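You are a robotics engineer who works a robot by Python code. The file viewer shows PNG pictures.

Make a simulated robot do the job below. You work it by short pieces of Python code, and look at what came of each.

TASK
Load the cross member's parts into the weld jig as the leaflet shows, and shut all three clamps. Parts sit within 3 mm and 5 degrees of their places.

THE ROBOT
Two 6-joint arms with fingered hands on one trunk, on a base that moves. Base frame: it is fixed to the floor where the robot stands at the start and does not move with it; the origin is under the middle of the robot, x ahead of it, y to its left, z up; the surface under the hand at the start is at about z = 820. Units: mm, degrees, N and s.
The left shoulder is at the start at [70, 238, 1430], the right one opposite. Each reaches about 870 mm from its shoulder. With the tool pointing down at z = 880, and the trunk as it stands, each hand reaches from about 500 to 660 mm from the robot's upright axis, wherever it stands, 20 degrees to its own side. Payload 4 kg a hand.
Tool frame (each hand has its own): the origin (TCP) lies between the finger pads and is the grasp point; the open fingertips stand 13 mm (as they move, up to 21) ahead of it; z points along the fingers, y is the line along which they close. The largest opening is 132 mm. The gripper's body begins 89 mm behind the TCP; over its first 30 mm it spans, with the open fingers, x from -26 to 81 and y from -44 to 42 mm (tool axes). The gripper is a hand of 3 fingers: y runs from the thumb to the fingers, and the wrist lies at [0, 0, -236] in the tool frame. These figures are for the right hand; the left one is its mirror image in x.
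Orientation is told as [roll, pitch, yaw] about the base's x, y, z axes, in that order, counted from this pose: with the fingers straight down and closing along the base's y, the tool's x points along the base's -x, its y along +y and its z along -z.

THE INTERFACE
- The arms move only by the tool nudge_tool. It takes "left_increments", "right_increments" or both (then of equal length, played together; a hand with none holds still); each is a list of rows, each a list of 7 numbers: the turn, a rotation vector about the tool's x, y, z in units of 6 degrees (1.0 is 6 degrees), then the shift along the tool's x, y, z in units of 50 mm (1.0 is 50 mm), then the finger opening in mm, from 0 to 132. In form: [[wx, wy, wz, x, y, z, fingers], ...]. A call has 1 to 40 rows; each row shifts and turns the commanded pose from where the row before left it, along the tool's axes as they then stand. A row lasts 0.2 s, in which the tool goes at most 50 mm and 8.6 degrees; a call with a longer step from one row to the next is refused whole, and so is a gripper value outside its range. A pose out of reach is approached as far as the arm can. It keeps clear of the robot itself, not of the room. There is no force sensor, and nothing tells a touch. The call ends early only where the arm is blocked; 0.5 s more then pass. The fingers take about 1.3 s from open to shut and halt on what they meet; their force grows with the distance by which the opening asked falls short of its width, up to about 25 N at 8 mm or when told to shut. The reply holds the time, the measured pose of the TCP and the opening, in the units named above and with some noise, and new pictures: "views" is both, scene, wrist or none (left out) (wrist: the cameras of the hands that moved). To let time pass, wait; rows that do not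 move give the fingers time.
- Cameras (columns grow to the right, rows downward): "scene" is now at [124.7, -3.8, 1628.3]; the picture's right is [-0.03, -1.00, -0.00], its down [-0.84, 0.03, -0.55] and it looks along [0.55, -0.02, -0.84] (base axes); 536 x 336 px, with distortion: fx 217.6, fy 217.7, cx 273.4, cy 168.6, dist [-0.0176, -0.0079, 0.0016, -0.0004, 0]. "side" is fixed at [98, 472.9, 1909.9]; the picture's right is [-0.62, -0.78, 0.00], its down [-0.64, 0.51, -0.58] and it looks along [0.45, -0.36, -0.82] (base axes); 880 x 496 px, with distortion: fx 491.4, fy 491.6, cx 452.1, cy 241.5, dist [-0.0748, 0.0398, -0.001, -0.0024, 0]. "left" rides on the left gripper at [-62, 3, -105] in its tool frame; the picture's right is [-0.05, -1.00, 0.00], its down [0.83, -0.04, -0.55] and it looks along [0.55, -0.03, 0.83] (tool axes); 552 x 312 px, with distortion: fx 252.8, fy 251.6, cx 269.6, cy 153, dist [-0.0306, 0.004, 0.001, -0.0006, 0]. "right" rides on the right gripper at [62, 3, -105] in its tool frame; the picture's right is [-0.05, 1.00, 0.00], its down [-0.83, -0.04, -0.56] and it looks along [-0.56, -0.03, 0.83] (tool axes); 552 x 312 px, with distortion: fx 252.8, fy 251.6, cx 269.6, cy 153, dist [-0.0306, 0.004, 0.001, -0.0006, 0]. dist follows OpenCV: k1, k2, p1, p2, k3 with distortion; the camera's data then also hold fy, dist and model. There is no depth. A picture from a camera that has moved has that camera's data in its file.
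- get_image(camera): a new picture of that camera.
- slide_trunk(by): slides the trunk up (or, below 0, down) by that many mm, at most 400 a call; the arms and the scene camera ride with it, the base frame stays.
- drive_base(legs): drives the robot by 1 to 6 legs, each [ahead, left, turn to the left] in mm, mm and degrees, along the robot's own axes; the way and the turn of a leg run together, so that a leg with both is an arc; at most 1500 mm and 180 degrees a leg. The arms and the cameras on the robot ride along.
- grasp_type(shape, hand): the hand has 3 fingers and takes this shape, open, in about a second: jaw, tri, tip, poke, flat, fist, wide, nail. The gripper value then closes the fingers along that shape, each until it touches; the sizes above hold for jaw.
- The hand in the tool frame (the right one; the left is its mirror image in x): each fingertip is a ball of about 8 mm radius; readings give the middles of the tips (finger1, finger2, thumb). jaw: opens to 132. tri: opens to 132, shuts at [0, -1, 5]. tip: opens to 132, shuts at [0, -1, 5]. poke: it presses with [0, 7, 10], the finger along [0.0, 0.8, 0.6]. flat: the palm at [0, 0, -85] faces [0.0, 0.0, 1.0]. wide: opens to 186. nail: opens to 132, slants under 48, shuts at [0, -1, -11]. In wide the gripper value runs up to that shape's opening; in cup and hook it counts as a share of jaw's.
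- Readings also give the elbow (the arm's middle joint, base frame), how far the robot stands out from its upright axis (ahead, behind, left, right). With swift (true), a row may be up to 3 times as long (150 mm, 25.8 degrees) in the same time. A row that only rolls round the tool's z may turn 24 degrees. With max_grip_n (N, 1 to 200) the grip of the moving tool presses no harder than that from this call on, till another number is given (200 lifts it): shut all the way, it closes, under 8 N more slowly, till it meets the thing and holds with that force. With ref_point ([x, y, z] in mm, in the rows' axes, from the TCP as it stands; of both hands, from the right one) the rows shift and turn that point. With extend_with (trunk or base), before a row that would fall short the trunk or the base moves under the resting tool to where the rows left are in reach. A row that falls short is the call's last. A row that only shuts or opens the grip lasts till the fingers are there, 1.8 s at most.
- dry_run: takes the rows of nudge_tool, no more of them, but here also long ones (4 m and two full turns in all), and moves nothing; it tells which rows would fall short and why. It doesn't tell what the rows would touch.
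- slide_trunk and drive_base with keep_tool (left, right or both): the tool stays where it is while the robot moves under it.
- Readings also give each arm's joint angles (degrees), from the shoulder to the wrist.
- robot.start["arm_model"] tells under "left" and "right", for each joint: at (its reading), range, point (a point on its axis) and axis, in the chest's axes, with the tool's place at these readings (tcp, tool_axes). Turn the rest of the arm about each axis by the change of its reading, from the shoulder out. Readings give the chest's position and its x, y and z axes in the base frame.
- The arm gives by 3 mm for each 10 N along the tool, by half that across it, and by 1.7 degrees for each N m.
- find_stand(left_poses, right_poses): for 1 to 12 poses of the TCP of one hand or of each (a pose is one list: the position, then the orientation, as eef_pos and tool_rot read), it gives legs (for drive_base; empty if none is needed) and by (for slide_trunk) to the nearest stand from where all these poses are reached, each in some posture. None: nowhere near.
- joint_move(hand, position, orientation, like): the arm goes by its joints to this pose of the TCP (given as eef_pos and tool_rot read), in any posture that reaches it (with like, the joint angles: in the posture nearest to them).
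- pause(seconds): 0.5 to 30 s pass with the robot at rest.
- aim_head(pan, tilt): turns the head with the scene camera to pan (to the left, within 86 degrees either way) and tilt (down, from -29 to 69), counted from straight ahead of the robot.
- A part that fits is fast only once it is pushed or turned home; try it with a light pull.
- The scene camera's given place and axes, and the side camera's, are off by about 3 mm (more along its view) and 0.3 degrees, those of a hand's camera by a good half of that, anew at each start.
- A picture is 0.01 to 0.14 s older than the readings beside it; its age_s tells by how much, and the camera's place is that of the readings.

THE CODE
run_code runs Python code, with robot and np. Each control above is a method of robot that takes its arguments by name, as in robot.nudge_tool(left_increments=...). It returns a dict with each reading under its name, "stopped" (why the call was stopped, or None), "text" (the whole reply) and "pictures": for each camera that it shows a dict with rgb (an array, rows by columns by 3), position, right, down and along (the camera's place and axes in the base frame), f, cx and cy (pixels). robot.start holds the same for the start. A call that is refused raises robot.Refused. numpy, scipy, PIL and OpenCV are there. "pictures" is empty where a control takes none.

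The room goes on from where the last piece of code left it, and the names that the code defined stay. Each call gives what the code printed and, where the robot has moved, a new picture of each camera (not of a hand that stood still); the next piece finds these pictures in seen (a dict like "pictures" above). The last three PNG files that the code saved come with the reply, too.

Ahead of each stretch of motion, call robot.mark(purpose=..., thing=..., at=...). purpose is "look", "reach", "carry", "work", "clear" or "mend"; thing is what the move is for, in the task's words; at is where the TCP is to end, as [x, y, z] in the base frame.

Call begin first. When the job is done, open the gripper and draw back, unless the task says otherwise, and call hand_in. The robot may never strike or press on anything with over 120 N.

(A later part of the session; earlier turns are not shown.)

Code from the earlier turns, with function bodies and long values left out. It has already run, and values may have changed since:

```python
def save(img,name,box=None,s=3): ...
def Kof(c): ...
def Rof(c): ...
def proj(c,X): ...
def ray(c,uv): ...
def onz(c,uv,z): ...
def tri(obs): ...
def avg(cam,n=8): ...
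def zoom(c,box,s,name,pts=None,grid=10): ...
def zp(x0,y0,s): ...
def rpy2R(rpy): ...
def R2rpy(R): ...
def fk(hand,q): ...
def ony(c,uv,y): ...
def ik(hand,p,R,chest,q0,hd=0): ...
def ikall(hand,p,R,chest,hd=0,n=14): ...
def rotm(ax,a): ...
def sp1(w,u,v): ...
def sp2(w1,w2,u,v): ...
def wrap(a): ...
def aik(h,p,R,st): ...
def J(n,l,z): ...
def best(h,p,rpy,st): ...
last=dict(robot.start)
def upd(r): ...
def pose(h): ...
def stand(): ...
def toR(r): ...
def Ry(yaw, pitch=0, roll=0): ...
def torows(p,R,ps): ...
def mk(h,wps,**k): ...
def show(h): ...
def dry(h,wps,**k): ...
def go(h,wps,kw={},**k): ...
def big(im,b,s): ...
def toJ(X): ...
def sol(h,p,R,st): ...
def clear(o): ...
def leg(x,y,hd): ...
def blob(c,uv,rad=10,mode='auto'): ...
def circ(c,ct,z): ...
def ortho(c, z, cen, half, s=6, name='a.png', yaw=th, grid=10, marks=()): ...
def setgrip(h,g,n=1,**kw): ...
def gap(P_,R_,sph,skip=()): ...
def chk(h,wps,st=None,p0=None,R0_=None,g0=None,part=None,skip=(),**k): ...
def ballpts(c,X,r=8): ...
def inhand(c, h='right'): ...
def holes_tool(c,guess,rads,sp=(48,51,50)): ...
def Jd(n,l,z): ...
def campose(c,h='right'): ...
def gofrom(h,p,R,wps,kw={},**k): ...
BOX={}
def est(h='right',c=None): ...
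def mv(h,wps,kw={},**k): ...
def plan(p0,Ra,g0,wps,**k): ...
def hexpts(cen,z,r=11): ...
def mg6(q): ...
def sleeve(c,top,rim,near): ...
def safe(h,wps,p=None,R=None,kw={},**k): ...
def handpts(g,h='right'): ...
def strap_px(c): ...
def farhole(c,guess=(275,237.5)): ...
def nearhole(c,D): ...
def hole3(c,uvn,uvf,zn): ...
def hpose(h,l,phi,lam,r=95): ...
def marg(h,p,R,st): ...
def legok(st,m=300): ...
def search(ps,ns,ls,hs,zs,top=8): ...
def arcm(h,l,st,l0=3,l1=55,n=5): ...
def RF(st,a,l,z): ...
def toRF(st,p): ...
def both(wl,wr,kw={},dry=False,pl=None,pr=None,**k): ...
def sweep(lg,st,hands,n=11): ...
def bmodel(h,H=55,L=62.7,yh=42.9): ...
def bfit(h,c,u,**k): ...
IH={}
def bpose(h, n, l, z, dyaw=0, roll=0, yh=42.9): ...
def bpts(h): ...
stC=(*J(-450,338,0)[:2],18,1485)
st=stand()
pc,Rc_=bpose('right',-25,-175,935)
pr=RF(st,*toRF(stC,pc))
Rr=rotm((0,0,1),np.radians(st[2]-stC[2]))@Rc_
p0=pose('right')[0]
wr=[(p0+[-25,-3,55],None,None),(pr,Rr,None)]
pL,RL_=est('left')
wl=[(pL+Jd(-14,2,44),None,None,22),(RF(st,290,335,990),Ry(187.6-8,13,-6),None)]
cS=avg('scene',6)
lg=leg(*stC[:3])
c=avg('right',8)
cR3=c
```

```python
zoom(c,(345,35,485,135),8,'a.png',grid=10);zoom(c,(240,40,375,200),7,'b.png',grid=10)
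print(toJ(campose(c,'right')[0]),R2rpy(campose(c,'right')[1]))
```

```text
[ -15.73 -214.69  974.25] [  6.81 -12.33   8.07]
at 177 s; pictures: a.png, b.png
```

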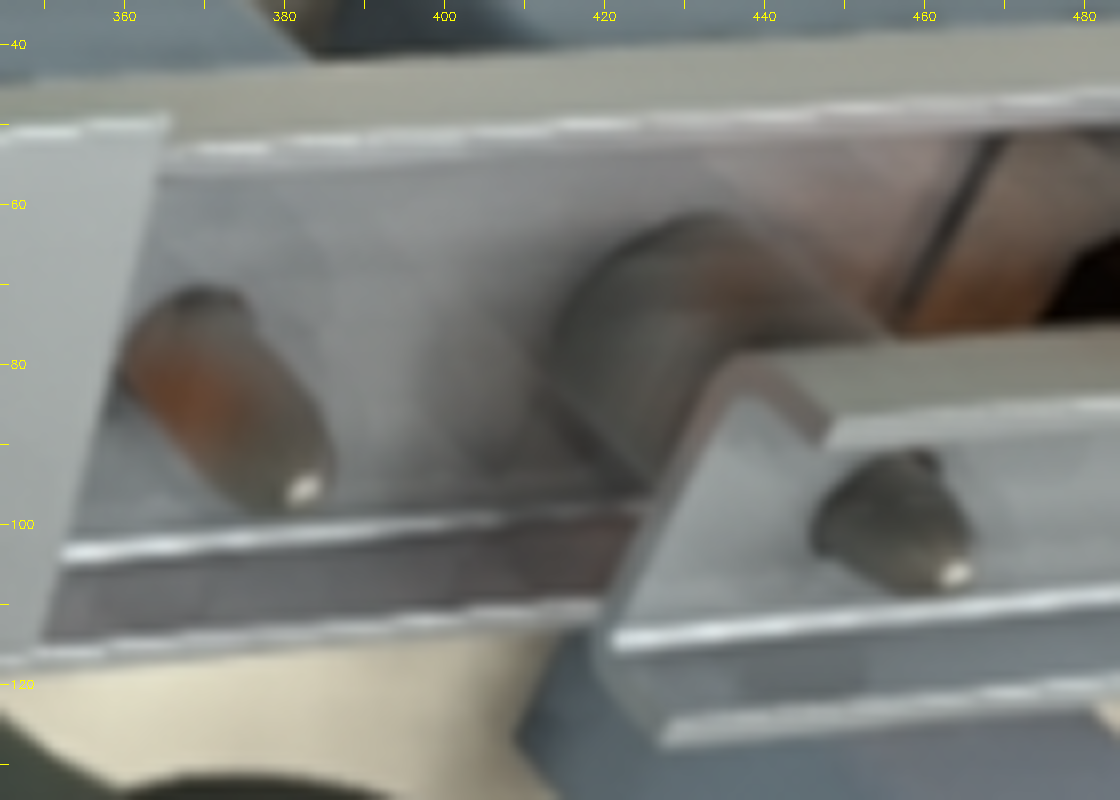

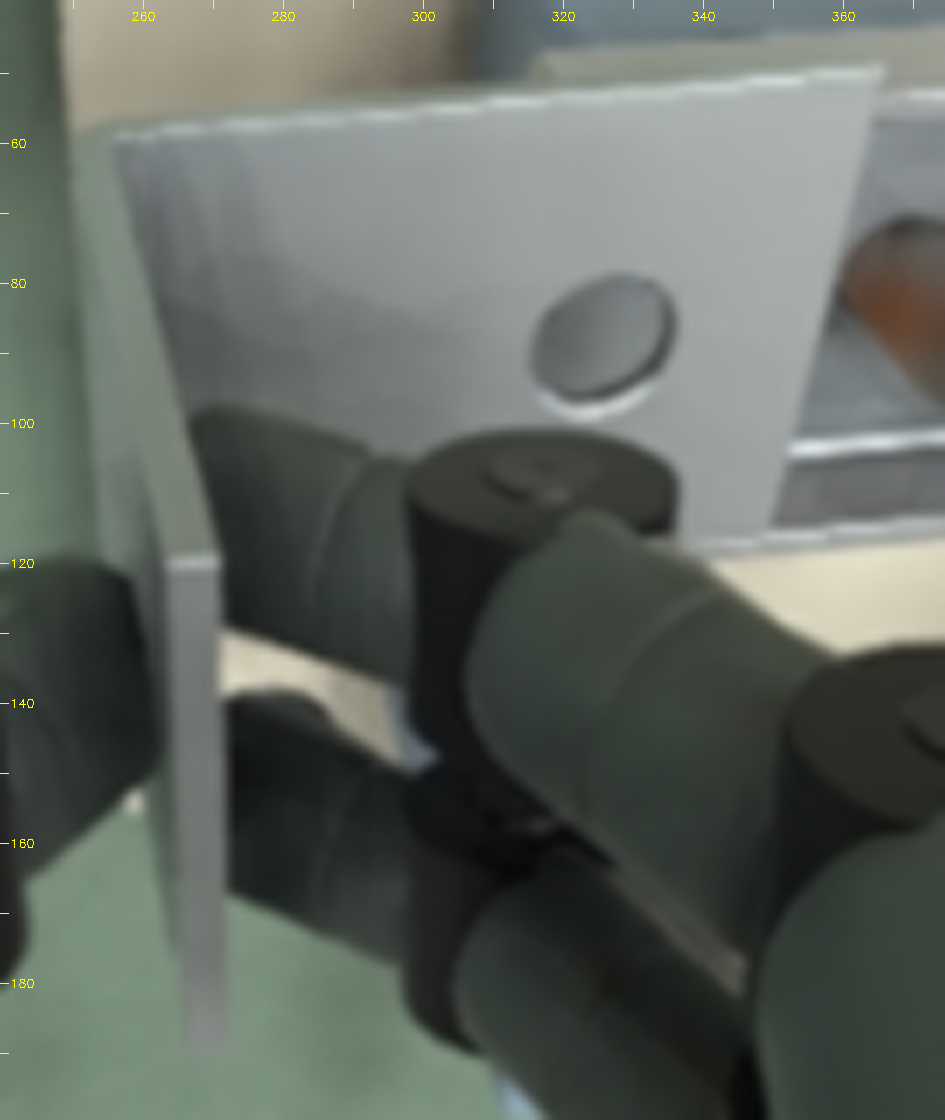

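```python
za=zp(345,35,8);zb=zp(240,40,7)
for dz in(-3,0,3):
    print(dz,'pin125',toJ(onz(c,[za(304,490)],919+dz)),'base',toJ(onz(c,[za(188,352)],893.5+dz)),'pin75',toJ(onz(c,[za(956,574)],940+dz)))
    print('  near inner',toJ(onz(c,[za(180,178),za(1100,125)],907+dz))[:,:2].round(1).tolist(),'far inner',toJ(onz(c,[za(60,642),za(580,598)],907+dz))[:,:2].round(1).tolist())
u=[zb(192,561),zb(208,1054),zb(884,69),zb(772,530),zb(114,138),zb(603,345)]
Rb,tb,res=bfit('right',c,u);IH['right']=(Rb,tb);p,R=campose(c,'right');print(res,R2rpy(R@Rb),toJ(p+R@(tb+Rb@[0,42.9,0])),toJ(p+R@tb))
```

```text
-3 pin125 [[   6.   -124.11  916.  ]] base [[   6.11 -124.67  890.5 ]] pin75 [[  5.47 -73.36 937.  ]]
  near inner [[-19.3, -137.8], [-19.0, -48.8]] far inner [[31.2, -137.5], [31.4, -79.2]]
0 pin125 [[   3.87 -126.16  919.  ]] base [[   4.29 -126.41  893.5 ]] pin75 [[  3.   -76.96 940.  ]]
  near inner [[-20.8, -139.5], [-20.5, -52.1]] far inner [[28.7, -139.2], [29.0, -81.9]]
3 pin125 [[   1.74 -128.22  922.  ]] base [[   2.48 -128.15  896.5 ]] pin75 [[  0.53 -80.56 943.  ]]
  near inner [[-22.3, -141.1], [-22.0, -55.4]] far inner [[26.3, -140.8], [26.5, -84.6]]
[-0.2  0.1  0.5 -0.2  0.1 -0.  -0.3  0.3 -0.1 -0.3  0.2  0.1] [-1.3   0.07  8.11] [ -15.27 -175.48  931.  ] [ -14.89 -218.37  931.97]
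at 177 s; pictures: none, as the robot has not moved
```

```python
w1=bpose('right',4.8,-125.3,927,-0.1);w2=bpose('right',4.8,-125.3,910,-0.1)
wp=[(w1[0],w1[1],None,22),(w2[0],None,None,8)]
print(toJ(w1[0]),R2rpy(w1[1]));chk('right',wp,blend=6)
safe('right',wp,p,R,blend=6)
c=avg('right',8);zoom(c,(235,10,405,140),7,'a.png',grid=10)
```

```text
[   3.87 -165.47  969.34] [  8.15 -12.4    7.18]
[ -14. -206.  973.] (26, 207) (28, 'pad2') 
[  -6. -189.  971.] (30, 197) (17, 'pad2') 
[   1. -173.  970.] (34, 187) (10, 'pad2') 
[   4. -166.  966.] (36, 181) (10, 'pad2') 
[   4. -165.  959.] (38, 174) (10, 'pad2') 
[   4. -165.  952.] (40, 169) (11, 'pad2') 
right [ 516.4 -141.6  955.6] [  7.4 -12.6   7.4] w 0.0 q [-29.3  67.6   0.   82.9  81.  -45.5 -93.5] chest [   3.3  296.8 1480.4] t 178.4
  rows 6 J [  -0.25 -166.24  955.6 ] aim [   3.87 -165.47  952.34]
at 178 s; pictures: scene, right, side, a.png
```

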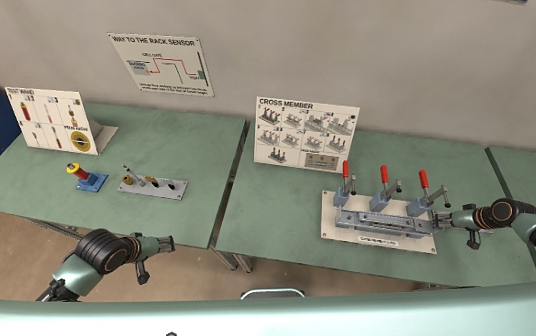

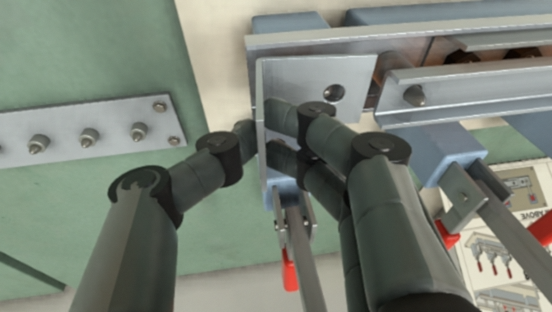

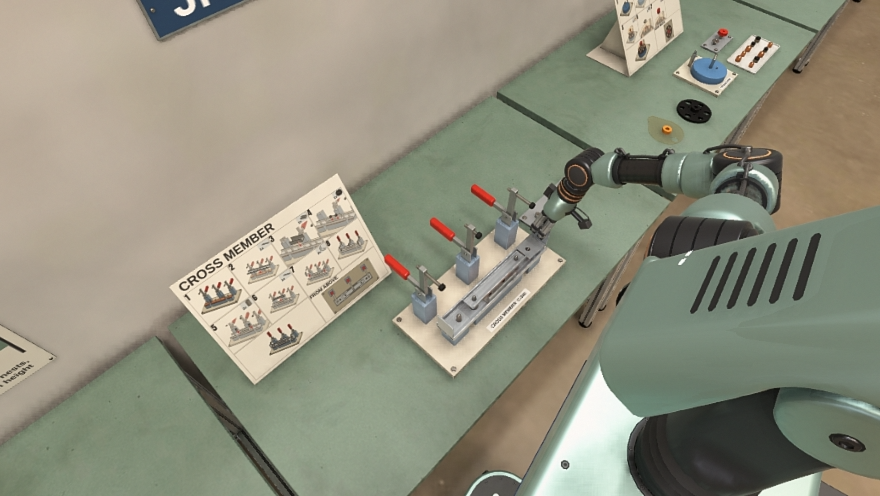

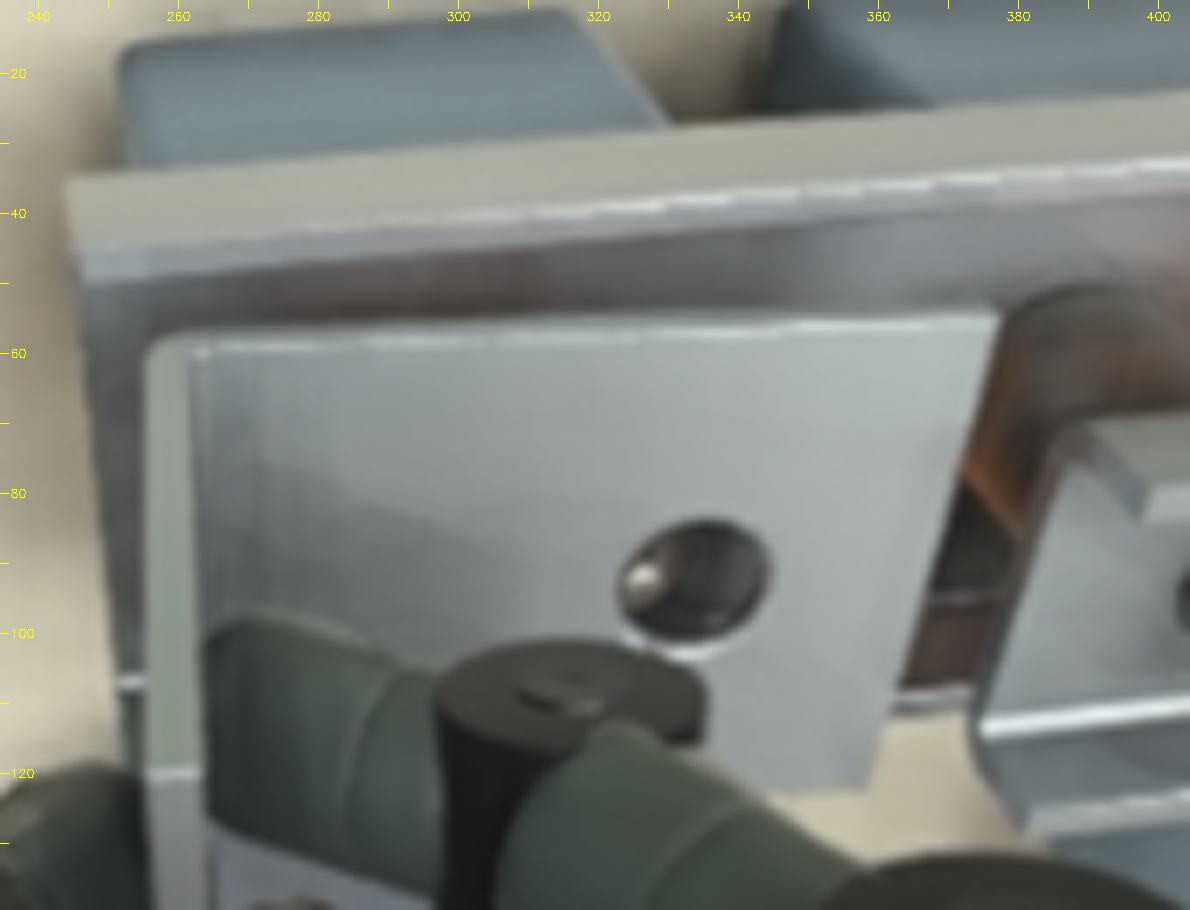

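```python
z7=zp(235,10,7);zoom(c,(240,100,300,210),7,'b.png',grid=10)
u=[z7(176,775),None,z7(1001,319),z7(866,789),z7(188,354),z7(693,583)]
Rb2,tb2,res=bfit('right',c,u);p,R=campose(c,'right');hz=p+R@(tb2+Rb2@[0,42.9,0]);print(res,R2rpy(R@Rb2),'hole',toJ(hz),'org',toJ(p+R@tb2),'hand',toJ(p),R2rpy(R),tb2,tb)
print('free hole would be',toJ(p+R@(tb+Rb@[0,42.9,0])))
for dz in(-3,-1.5,0): print('pin',toJ(onz(c,[z7(642,577)],919+dz)),'flange',toJ(onz(c,[z7(82,282),z7(1150,190),z7(920,690)],907+dz))[:,:2].round(1).tolist())
print(toJ(est('right')[0]),toJ(avg('right',4)['position']),toJ(c['position']))
```

```text
[-0.   0.2 -0.6 -0.4  0.2  0.1  0.4 -0.6  0.1  0.7] [ 5.85 -0.82  7.96] hole [   2.69 -123.29  917.74] org [   3.02 -165.96  913.36] hand [   1.79 -166.36  954.77] [  7.49 -12.62   7.46] [ 7.84 -4.9  40.38] [ 8.24 -8.58 40.74]
free hole would be [   2.77 -126.66  911.98]
pin [[   4.26 -126.48  916.  ]] flange [[-20.6, -172.2], [-21.5, -82.2], [29.4, -89.5]]
pin [[   3.25 -127.08  917.5 ]] flange [[-21.2, -172.2], [-22.1, -83.3], [28.2, -90.5]]
pin [[   2.24 -127.67  919.  ]] flange [[-21.9, -172.3], [-22.8, -84.3], [27.0, -91.4]]
[   0.77 -166.3   955.19] [ -81.57 -176.88 1043.2 ] [ -81.57 -176.88 1043.2 ]
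at 178 s; pictures: b.png
```

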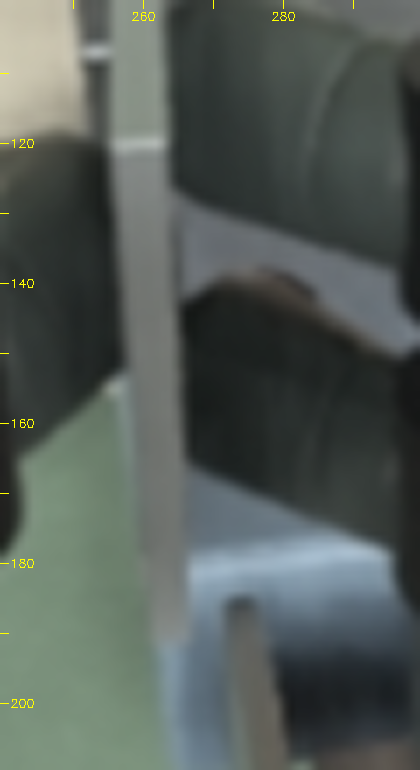

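```python
robot.mark(purpose='mend',thing='right L-bracket',at=[float(x) for x in p+Jd(0.3,-1.5,4)])
gofrom('right',p,R,[(p+Jd(0.3,-1.5,4),None,None,4)])
c=avg('right',8);zoom(c,(235,10,405,140),7,'a.png',grid=10)
```

```text
right [ 518.9 -139.7  958.3] [  7.9 -12.5   7.3] w 0.0 q [-29.8  68.5   0.   83.1  82.4 -45.3 -93.8] chest [   3.8  297.1 1480.4] t 179.2
  rows 2 J [   2.48 -164.69  958.3 ] aim [   2.09 -167.86  958.77]
at 179 s; pictures: scene, side, a.png
```

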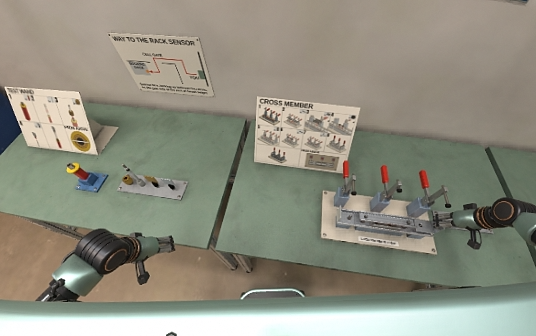

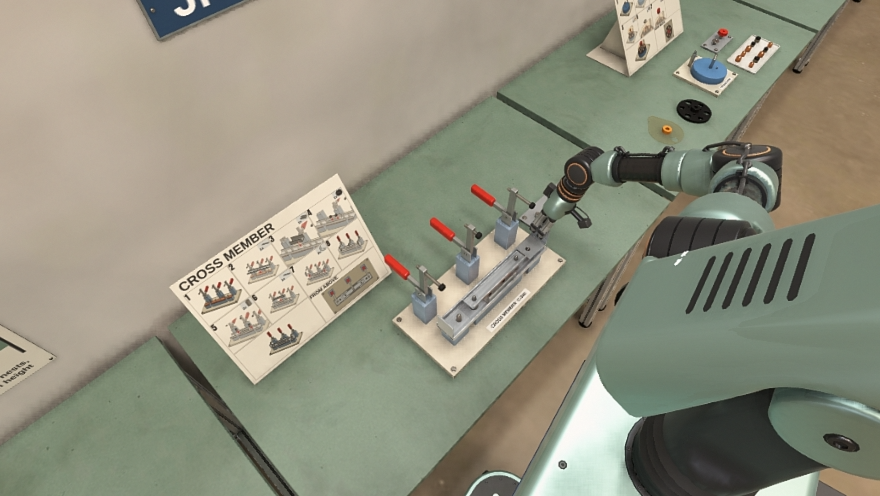

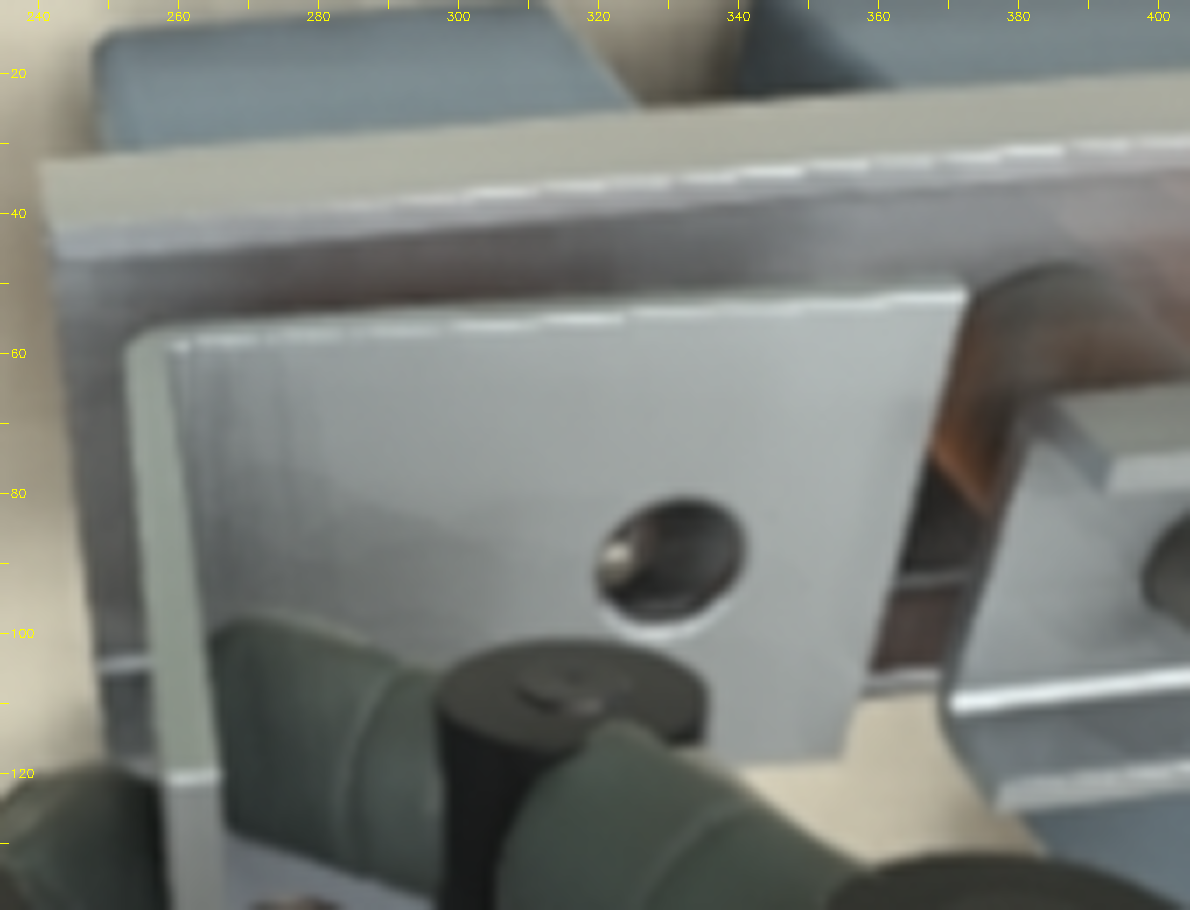

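```python
u=[z7(193,779),None,z7(970,291),z7(842,757),z7(167,348),z7(670,561)]
Rb2,tb2,res=bfit('right',c,u);p,R=campose(c,'right');hz=p+R@(tb2+Rb2@[0,42.9,0]);print(res,R2rpy(R@Rb2),'hole',toJ(hz),'org',toJ(p+R@tb2),'hand',toJ(p),R2rpy(R),tb2,tb)
print('free hole would be',toJ(p+R@(tb+Rb@[0,42.9,0])))
for dz in(-3,-1.5,0): print('pin',toJ(onz(c,[z7(615,556)],919+dz)),'flange',toJ(onz(c,[z7(54,261),z7(1150,168),z7(920,672)],907+dz))[:,:2].round(1).tolist())
X,res=tri([(c,z7(615,556)),(cR3,za(304,490))]);print(toJ(X),res)
```

```text
[-0.   0.2 -0.7 -0.3  0.2  0.1  0.3 -0.6  0.2  0.6] [3.56 0.35 8.26] hole [   1.6  -122.74  917.72] org [   2.07 -165.56  915.05] hand [   1.54 -164.74  957.06] [  7.95 -12.41   7.24] [ 8.5  -6.5  40.63] [ 8.24 -8.58 40.74]
free hole would be [   2.45 -124.71  914.58]
pin [[   3.24 -126.3   916.  ]] flange [[-21.9, -172.1], [-22.3, -78.7], [29.0, -86.4]]
pin [[   2.26 -126.87  917.5 ]] flange [[-22.6, -172.1], [-22.9, -79.8], [27.8, -87.3]]
pin [[   1.28 -127.44  919.  ]] flange [[-23.2, -172.2], [-23.6, -80.8], [26.7, -88.3]]
[   0.15 -128.76  922.53] [array([-0.2,  1.7]), array([ 0.3, -1.4])]
at 179 s; pictures: none, as the robot has not moved
```

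```python
gofrom('right',p,R,[(p+Jd(-0.3,-3.5,1.5),None,None,4)])
c=avg('right',8);zoom(c,(235,10,405,140),7,'a.png',grid=10)
```

```text
right [ 519.4 -142.7  960. ] [  8.  -12.5   7.3] w 0.0 q [-29.9  68.8   0.   82.6  83.4 -45.1 -94.6] chest [   3.9  297.1 1480.5] t 179.7
  rows 1 J [   2.58 -167.73  960.  ] aim [   1.24 -168.24  958.56]
at 180 s; pictures: scene, right, side, a.png
```

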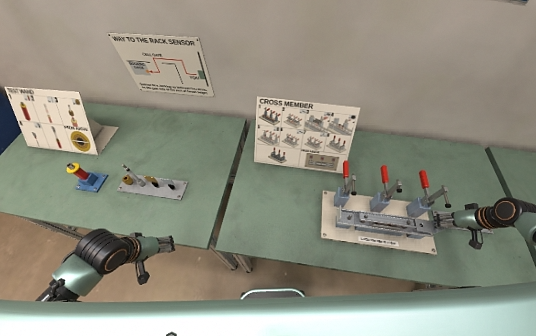

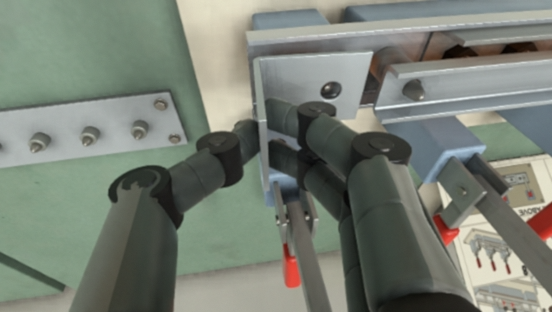

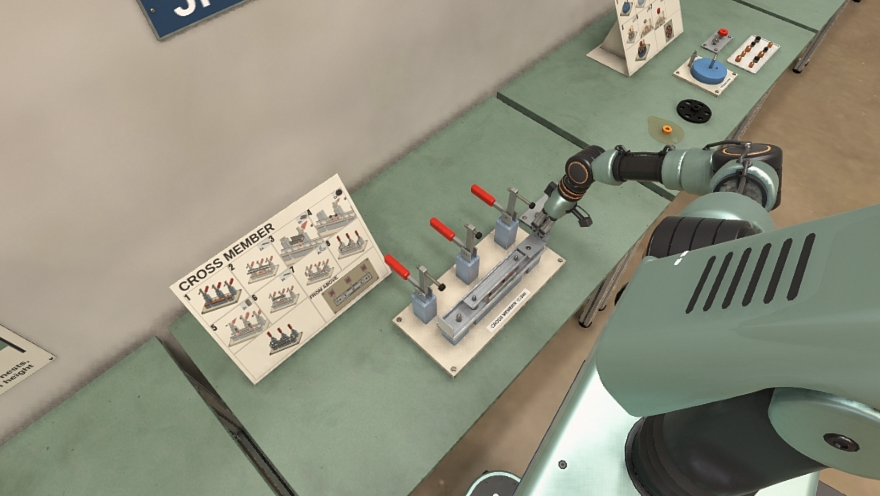

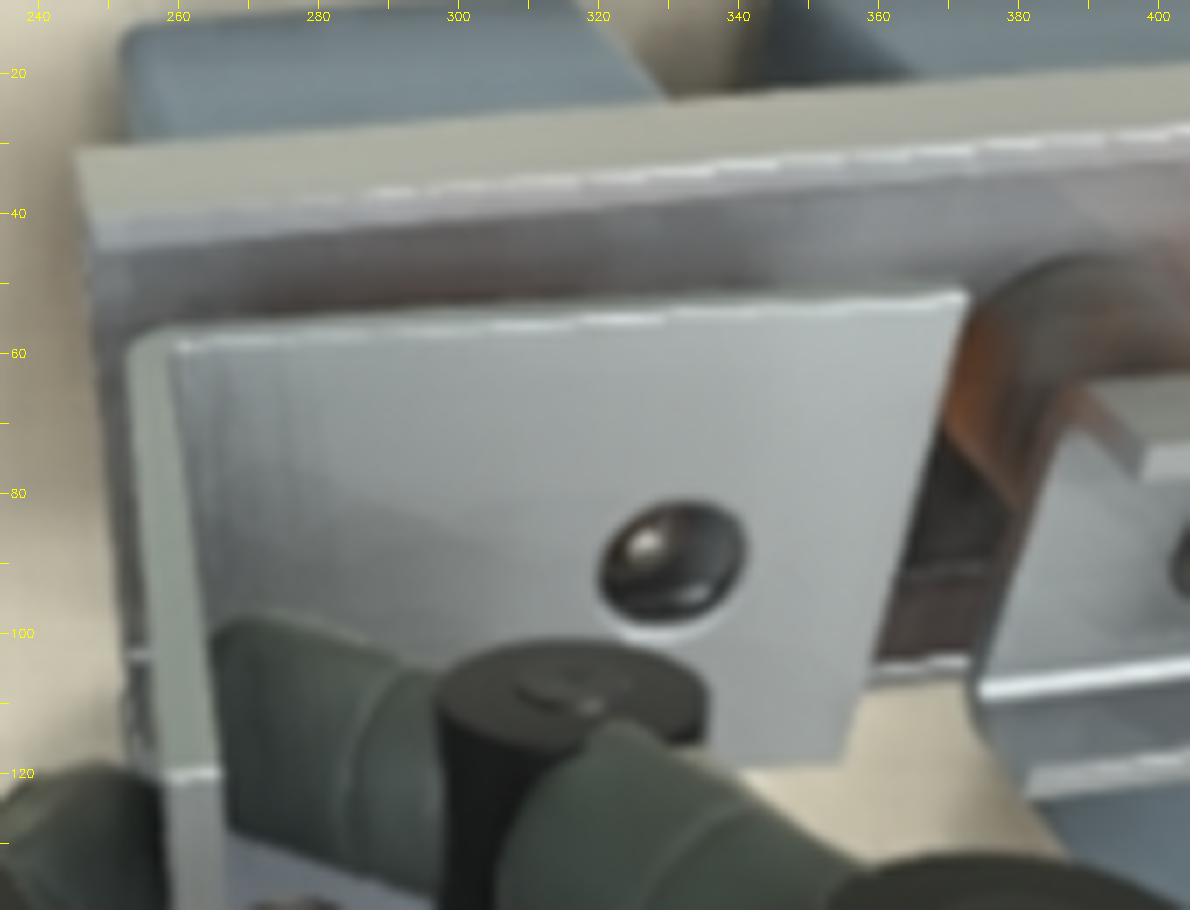

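```python
u=[z7(192,778),None,z7(971,294),z7(843,760),z7(168,348),z7(672,564)]
Rb,tb,res=bfit('right',c,u);IH['right']=(Rb,tb);p,R=campose(c,'right');hz=p+R@(tb+Rb@[0,42.9,0]);print(res,R2rpy(R@Rb),'hole',toJ(hz),'hand',toJ(p))
for dz in(-3,-1.5,0): print('pin',toJ(onz(c,[z7(646,545)],919+dz)),'flange',toJ(onz(c,[z7(98,249),z7(1150,162),z7(920,663)],907+dz))[:,:2].round(1).tolist())
pin=toJ(onz(c,[z7(646,545)],918))[0]
w1=bpose('right',pin[0],pin[1],toJ(hz)[2]-1,-0.2);w2=bpose('right',pin[0],pin[1],909,-0.2);print(toJ(w1[0]),R2rpy(w1[1]),gap(*w1,handpts(0)))
robot.mark(purpose='carry',thing='right L-bracket',at=[float(x) for x in bpose('right',pin[0],pin[1],893)[0]])
gofrom('right',p,R,[(w1[0],w1[1],None,6),(w2[0],None,None,5)],blend=2,w=3)
c=avg('right',8);zoom(c,(235,10,405,140),7,'a.png',grid=10)
```

```text
[-0.   0.2 -0.6 -0.3  0.2  0.2  0.4 -0.6  0.1  0.5] [3.81 0.08 8.25] hole [   1.56 -125.64  919.4 ] hand [   1.37 -167.74  958.45]
pin [[   3.24 -125.94  916.  ]] flange [[-22.1, -171.4], [-22.4, -80.9], [28.8, -88.6]]
pin [[   2.26 -126.55  917.5 ]] flange [[-22.7, -171.5], [-23.0, -81.9], [27.7, -89.5]]
pin [[   1.29 -127.16  919.  ]] flange [[-23.3, -171.6], [-23.7, -82.9], [26.5, -90.5]]
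[   1.08 -166.17  960.16] [  4.14 -12.64   7.33] (14, 'pad2')
right [ 518.3 -143.4  951.8] [  3.7 -12.5   7.3] w 0.0 q [-29.   66.5   0.   84.9  72.7 -46.3 -86.9] chest [   3.8  297.1 1480.5] t 181.4
  rows 6 J [   1.4  -168.27  951.8 ] aim [   1.08 -166.17  950.76]
at 181 s; pictures: scene, right, side, a.png
```

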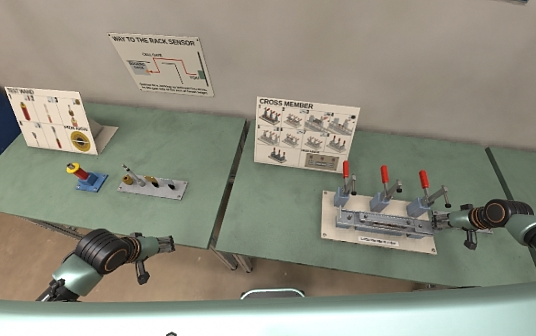

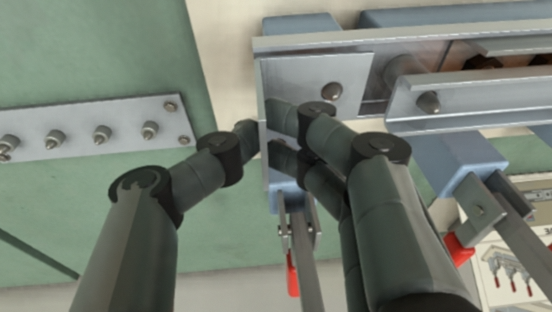

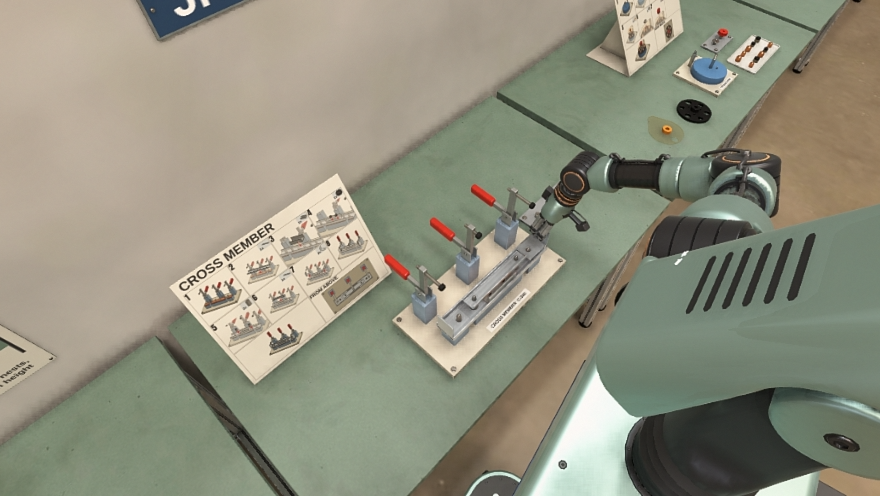

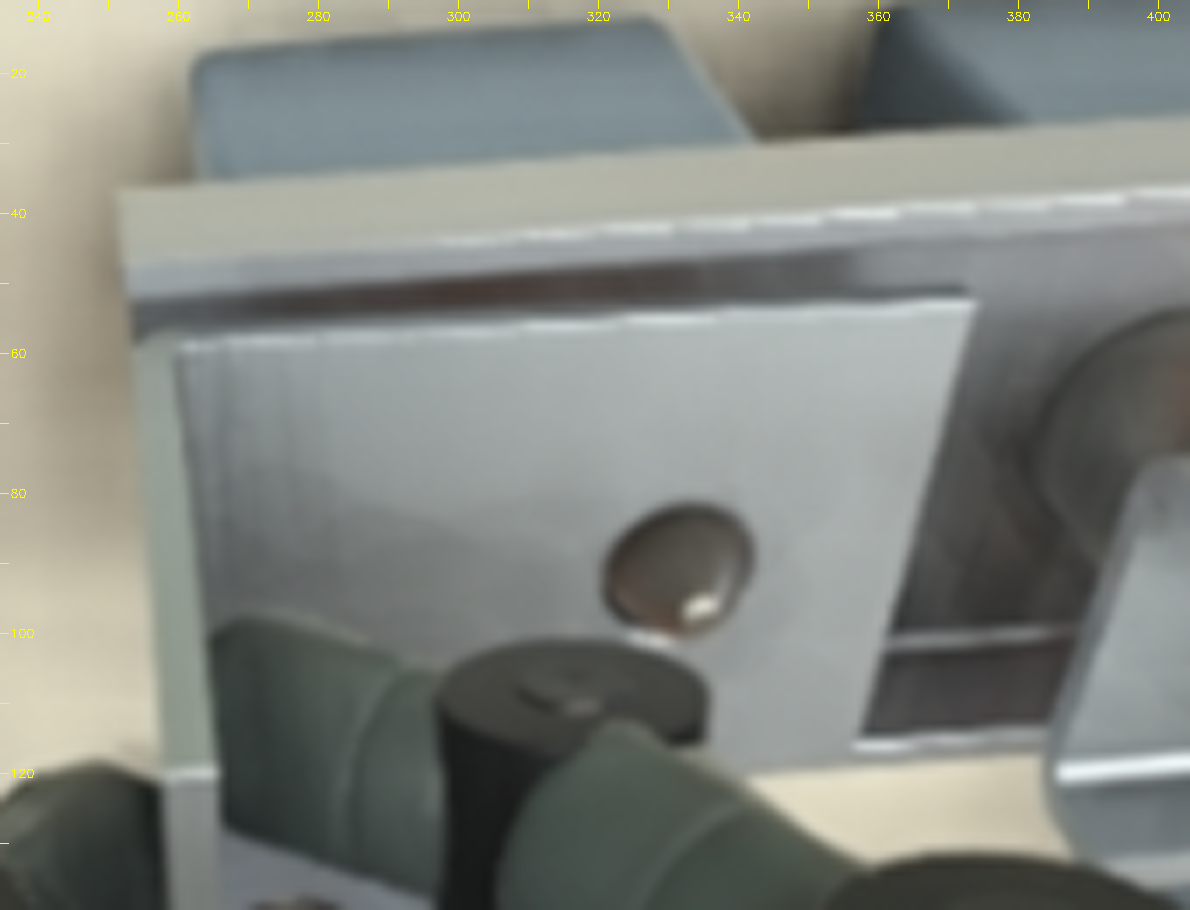

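```python
p,R=campose(c,'right');hz=p+R@(tb+Rb@[0,42.9,0]);print('hole',toJ(hz),R2rpy(R@Rb))
print('foot edge',toJ(onz(c,[z7(175,348),z7(978,301)],hz[2]+3)),'flange',toJ(onz(c,[z7(135,298),z7(978,238),z7(900,735)],906)),'pin',toJ(onz(c,[z7(700,607)],918)),'hole',toJ(onz(c,[z7(679,570)],hz[2]+3)))
gofrom('right',p,R,[(p+Jd(0.3,0.2,892.6-hz[2]),None,None,7)])
c=avg('right',8);zoom(c,(235,10,405,200),5,'a.png',grid=10)
```

```text
hole [   3.33 -128.11  909.43] [-0.24  0.13  7.3 ]
foot edge [[ -19.44 -169.06  912.43]
 [ -18.77 -107.11  912.43]] flange [[ -20.67 -171.77  906.  ]
 [ -20.88 -105.23  906.  ]
 [  28.89 -100.33  906.  ]] pin [[   3.74 -127.12  918.  ]] hole [[   3.64 -127.51  912.43]]
right [ 516.6 -141.6  933.6] [  4.  -12.4   7.2] w 0.0 q [-25.1  61.4   0.   81.9  69.3 -48.6 -89.9] chest [   3.7  297.1 1480.5] t 182.3
  rows 3 J [  -0.05 -166.27  933.6 ] aim [   2.8  -167.15  934.53]
at 182 s; pictures: scene, right, side, a.png
```

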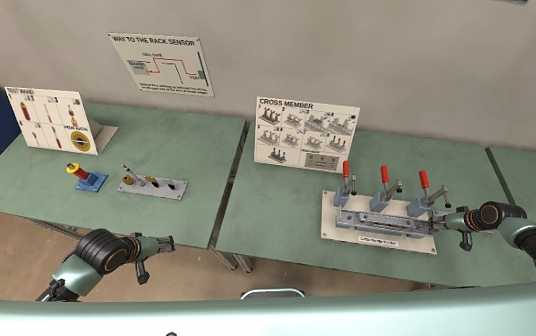

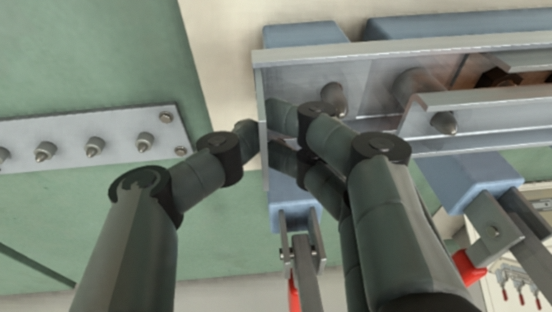

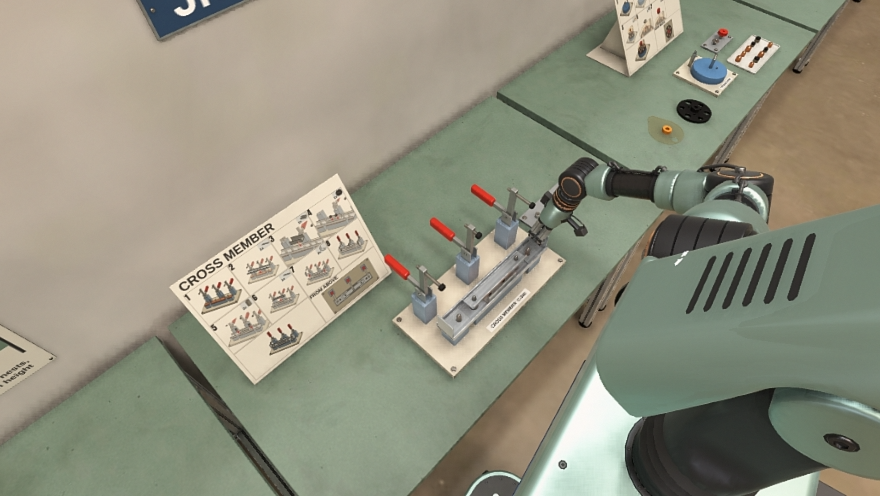

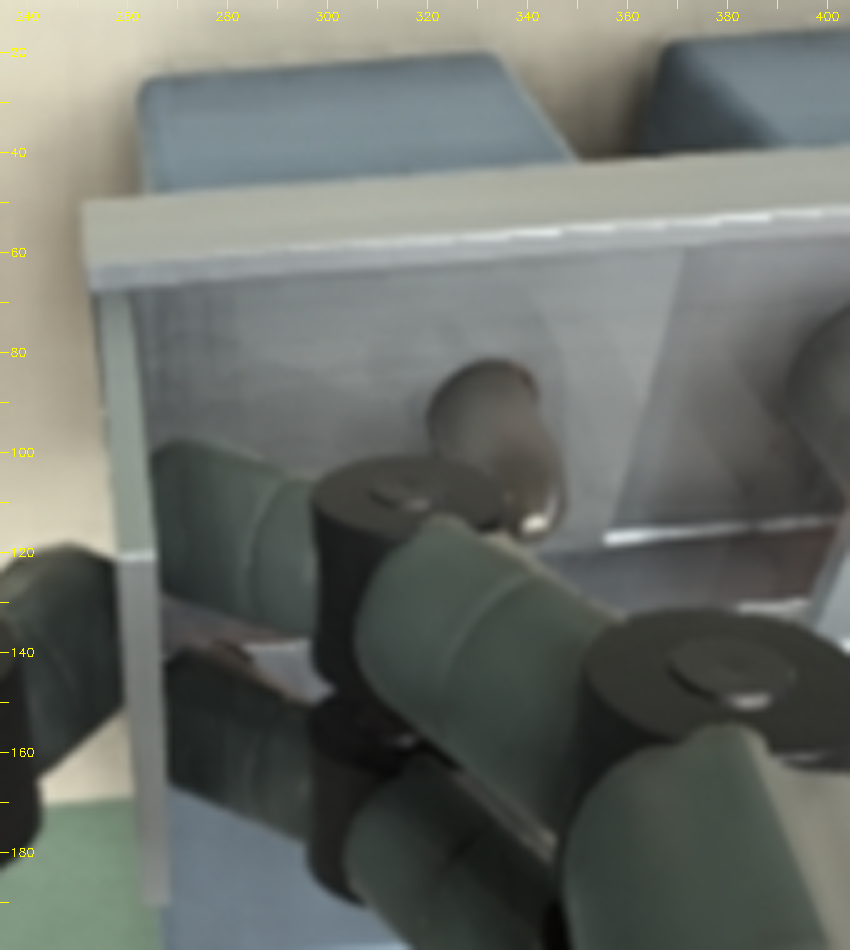

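```python
robot.mark(purpose='clear',thing='right L-bracket',at=[float(x) for x in J(-10,-215,1000)])
setgrip('right',26)
BOX['brR']=((-24,27),(-171,-166),(893,949))
cR4=avg('right',8);zoom(cR4,(235,10,552,312),3.5,'a.png',grid=20,pts=proj(cR4,[J(93,l,949) for l in(-164,-138,-13)]))
cs=avg('side',10);pts=[J(93,l+13,949) for l in(151,0,-151)]+[J(n,l,949+(n-93)*.158) for l in(151,0,-151) for n in(140,210)]
zoom(cs,(375,175,545,325),7,'b.png',pts=proj(cs,pts))
cS=avg('scene',10);zoom(cS,(325,150,455,240),9,'c.png',pts=proj(cS,pts))
```

```text
right [ 518.2 -142.5  934.1] [  3.9 -12.5   7.1] w 26.2 q [-24.6  61.1   0.   81.5  69.2 -48.9 -90.3] chest [   3.6  297.2 1480.5] t 184.3
  tips [[12.6, 21.2, 4.9], [-12.9, 19.8, 5.4], [-1.0, -22.1, 3.4]]
at 184 s; pictures: scene, right, side, a.png, b.png, c.png
```

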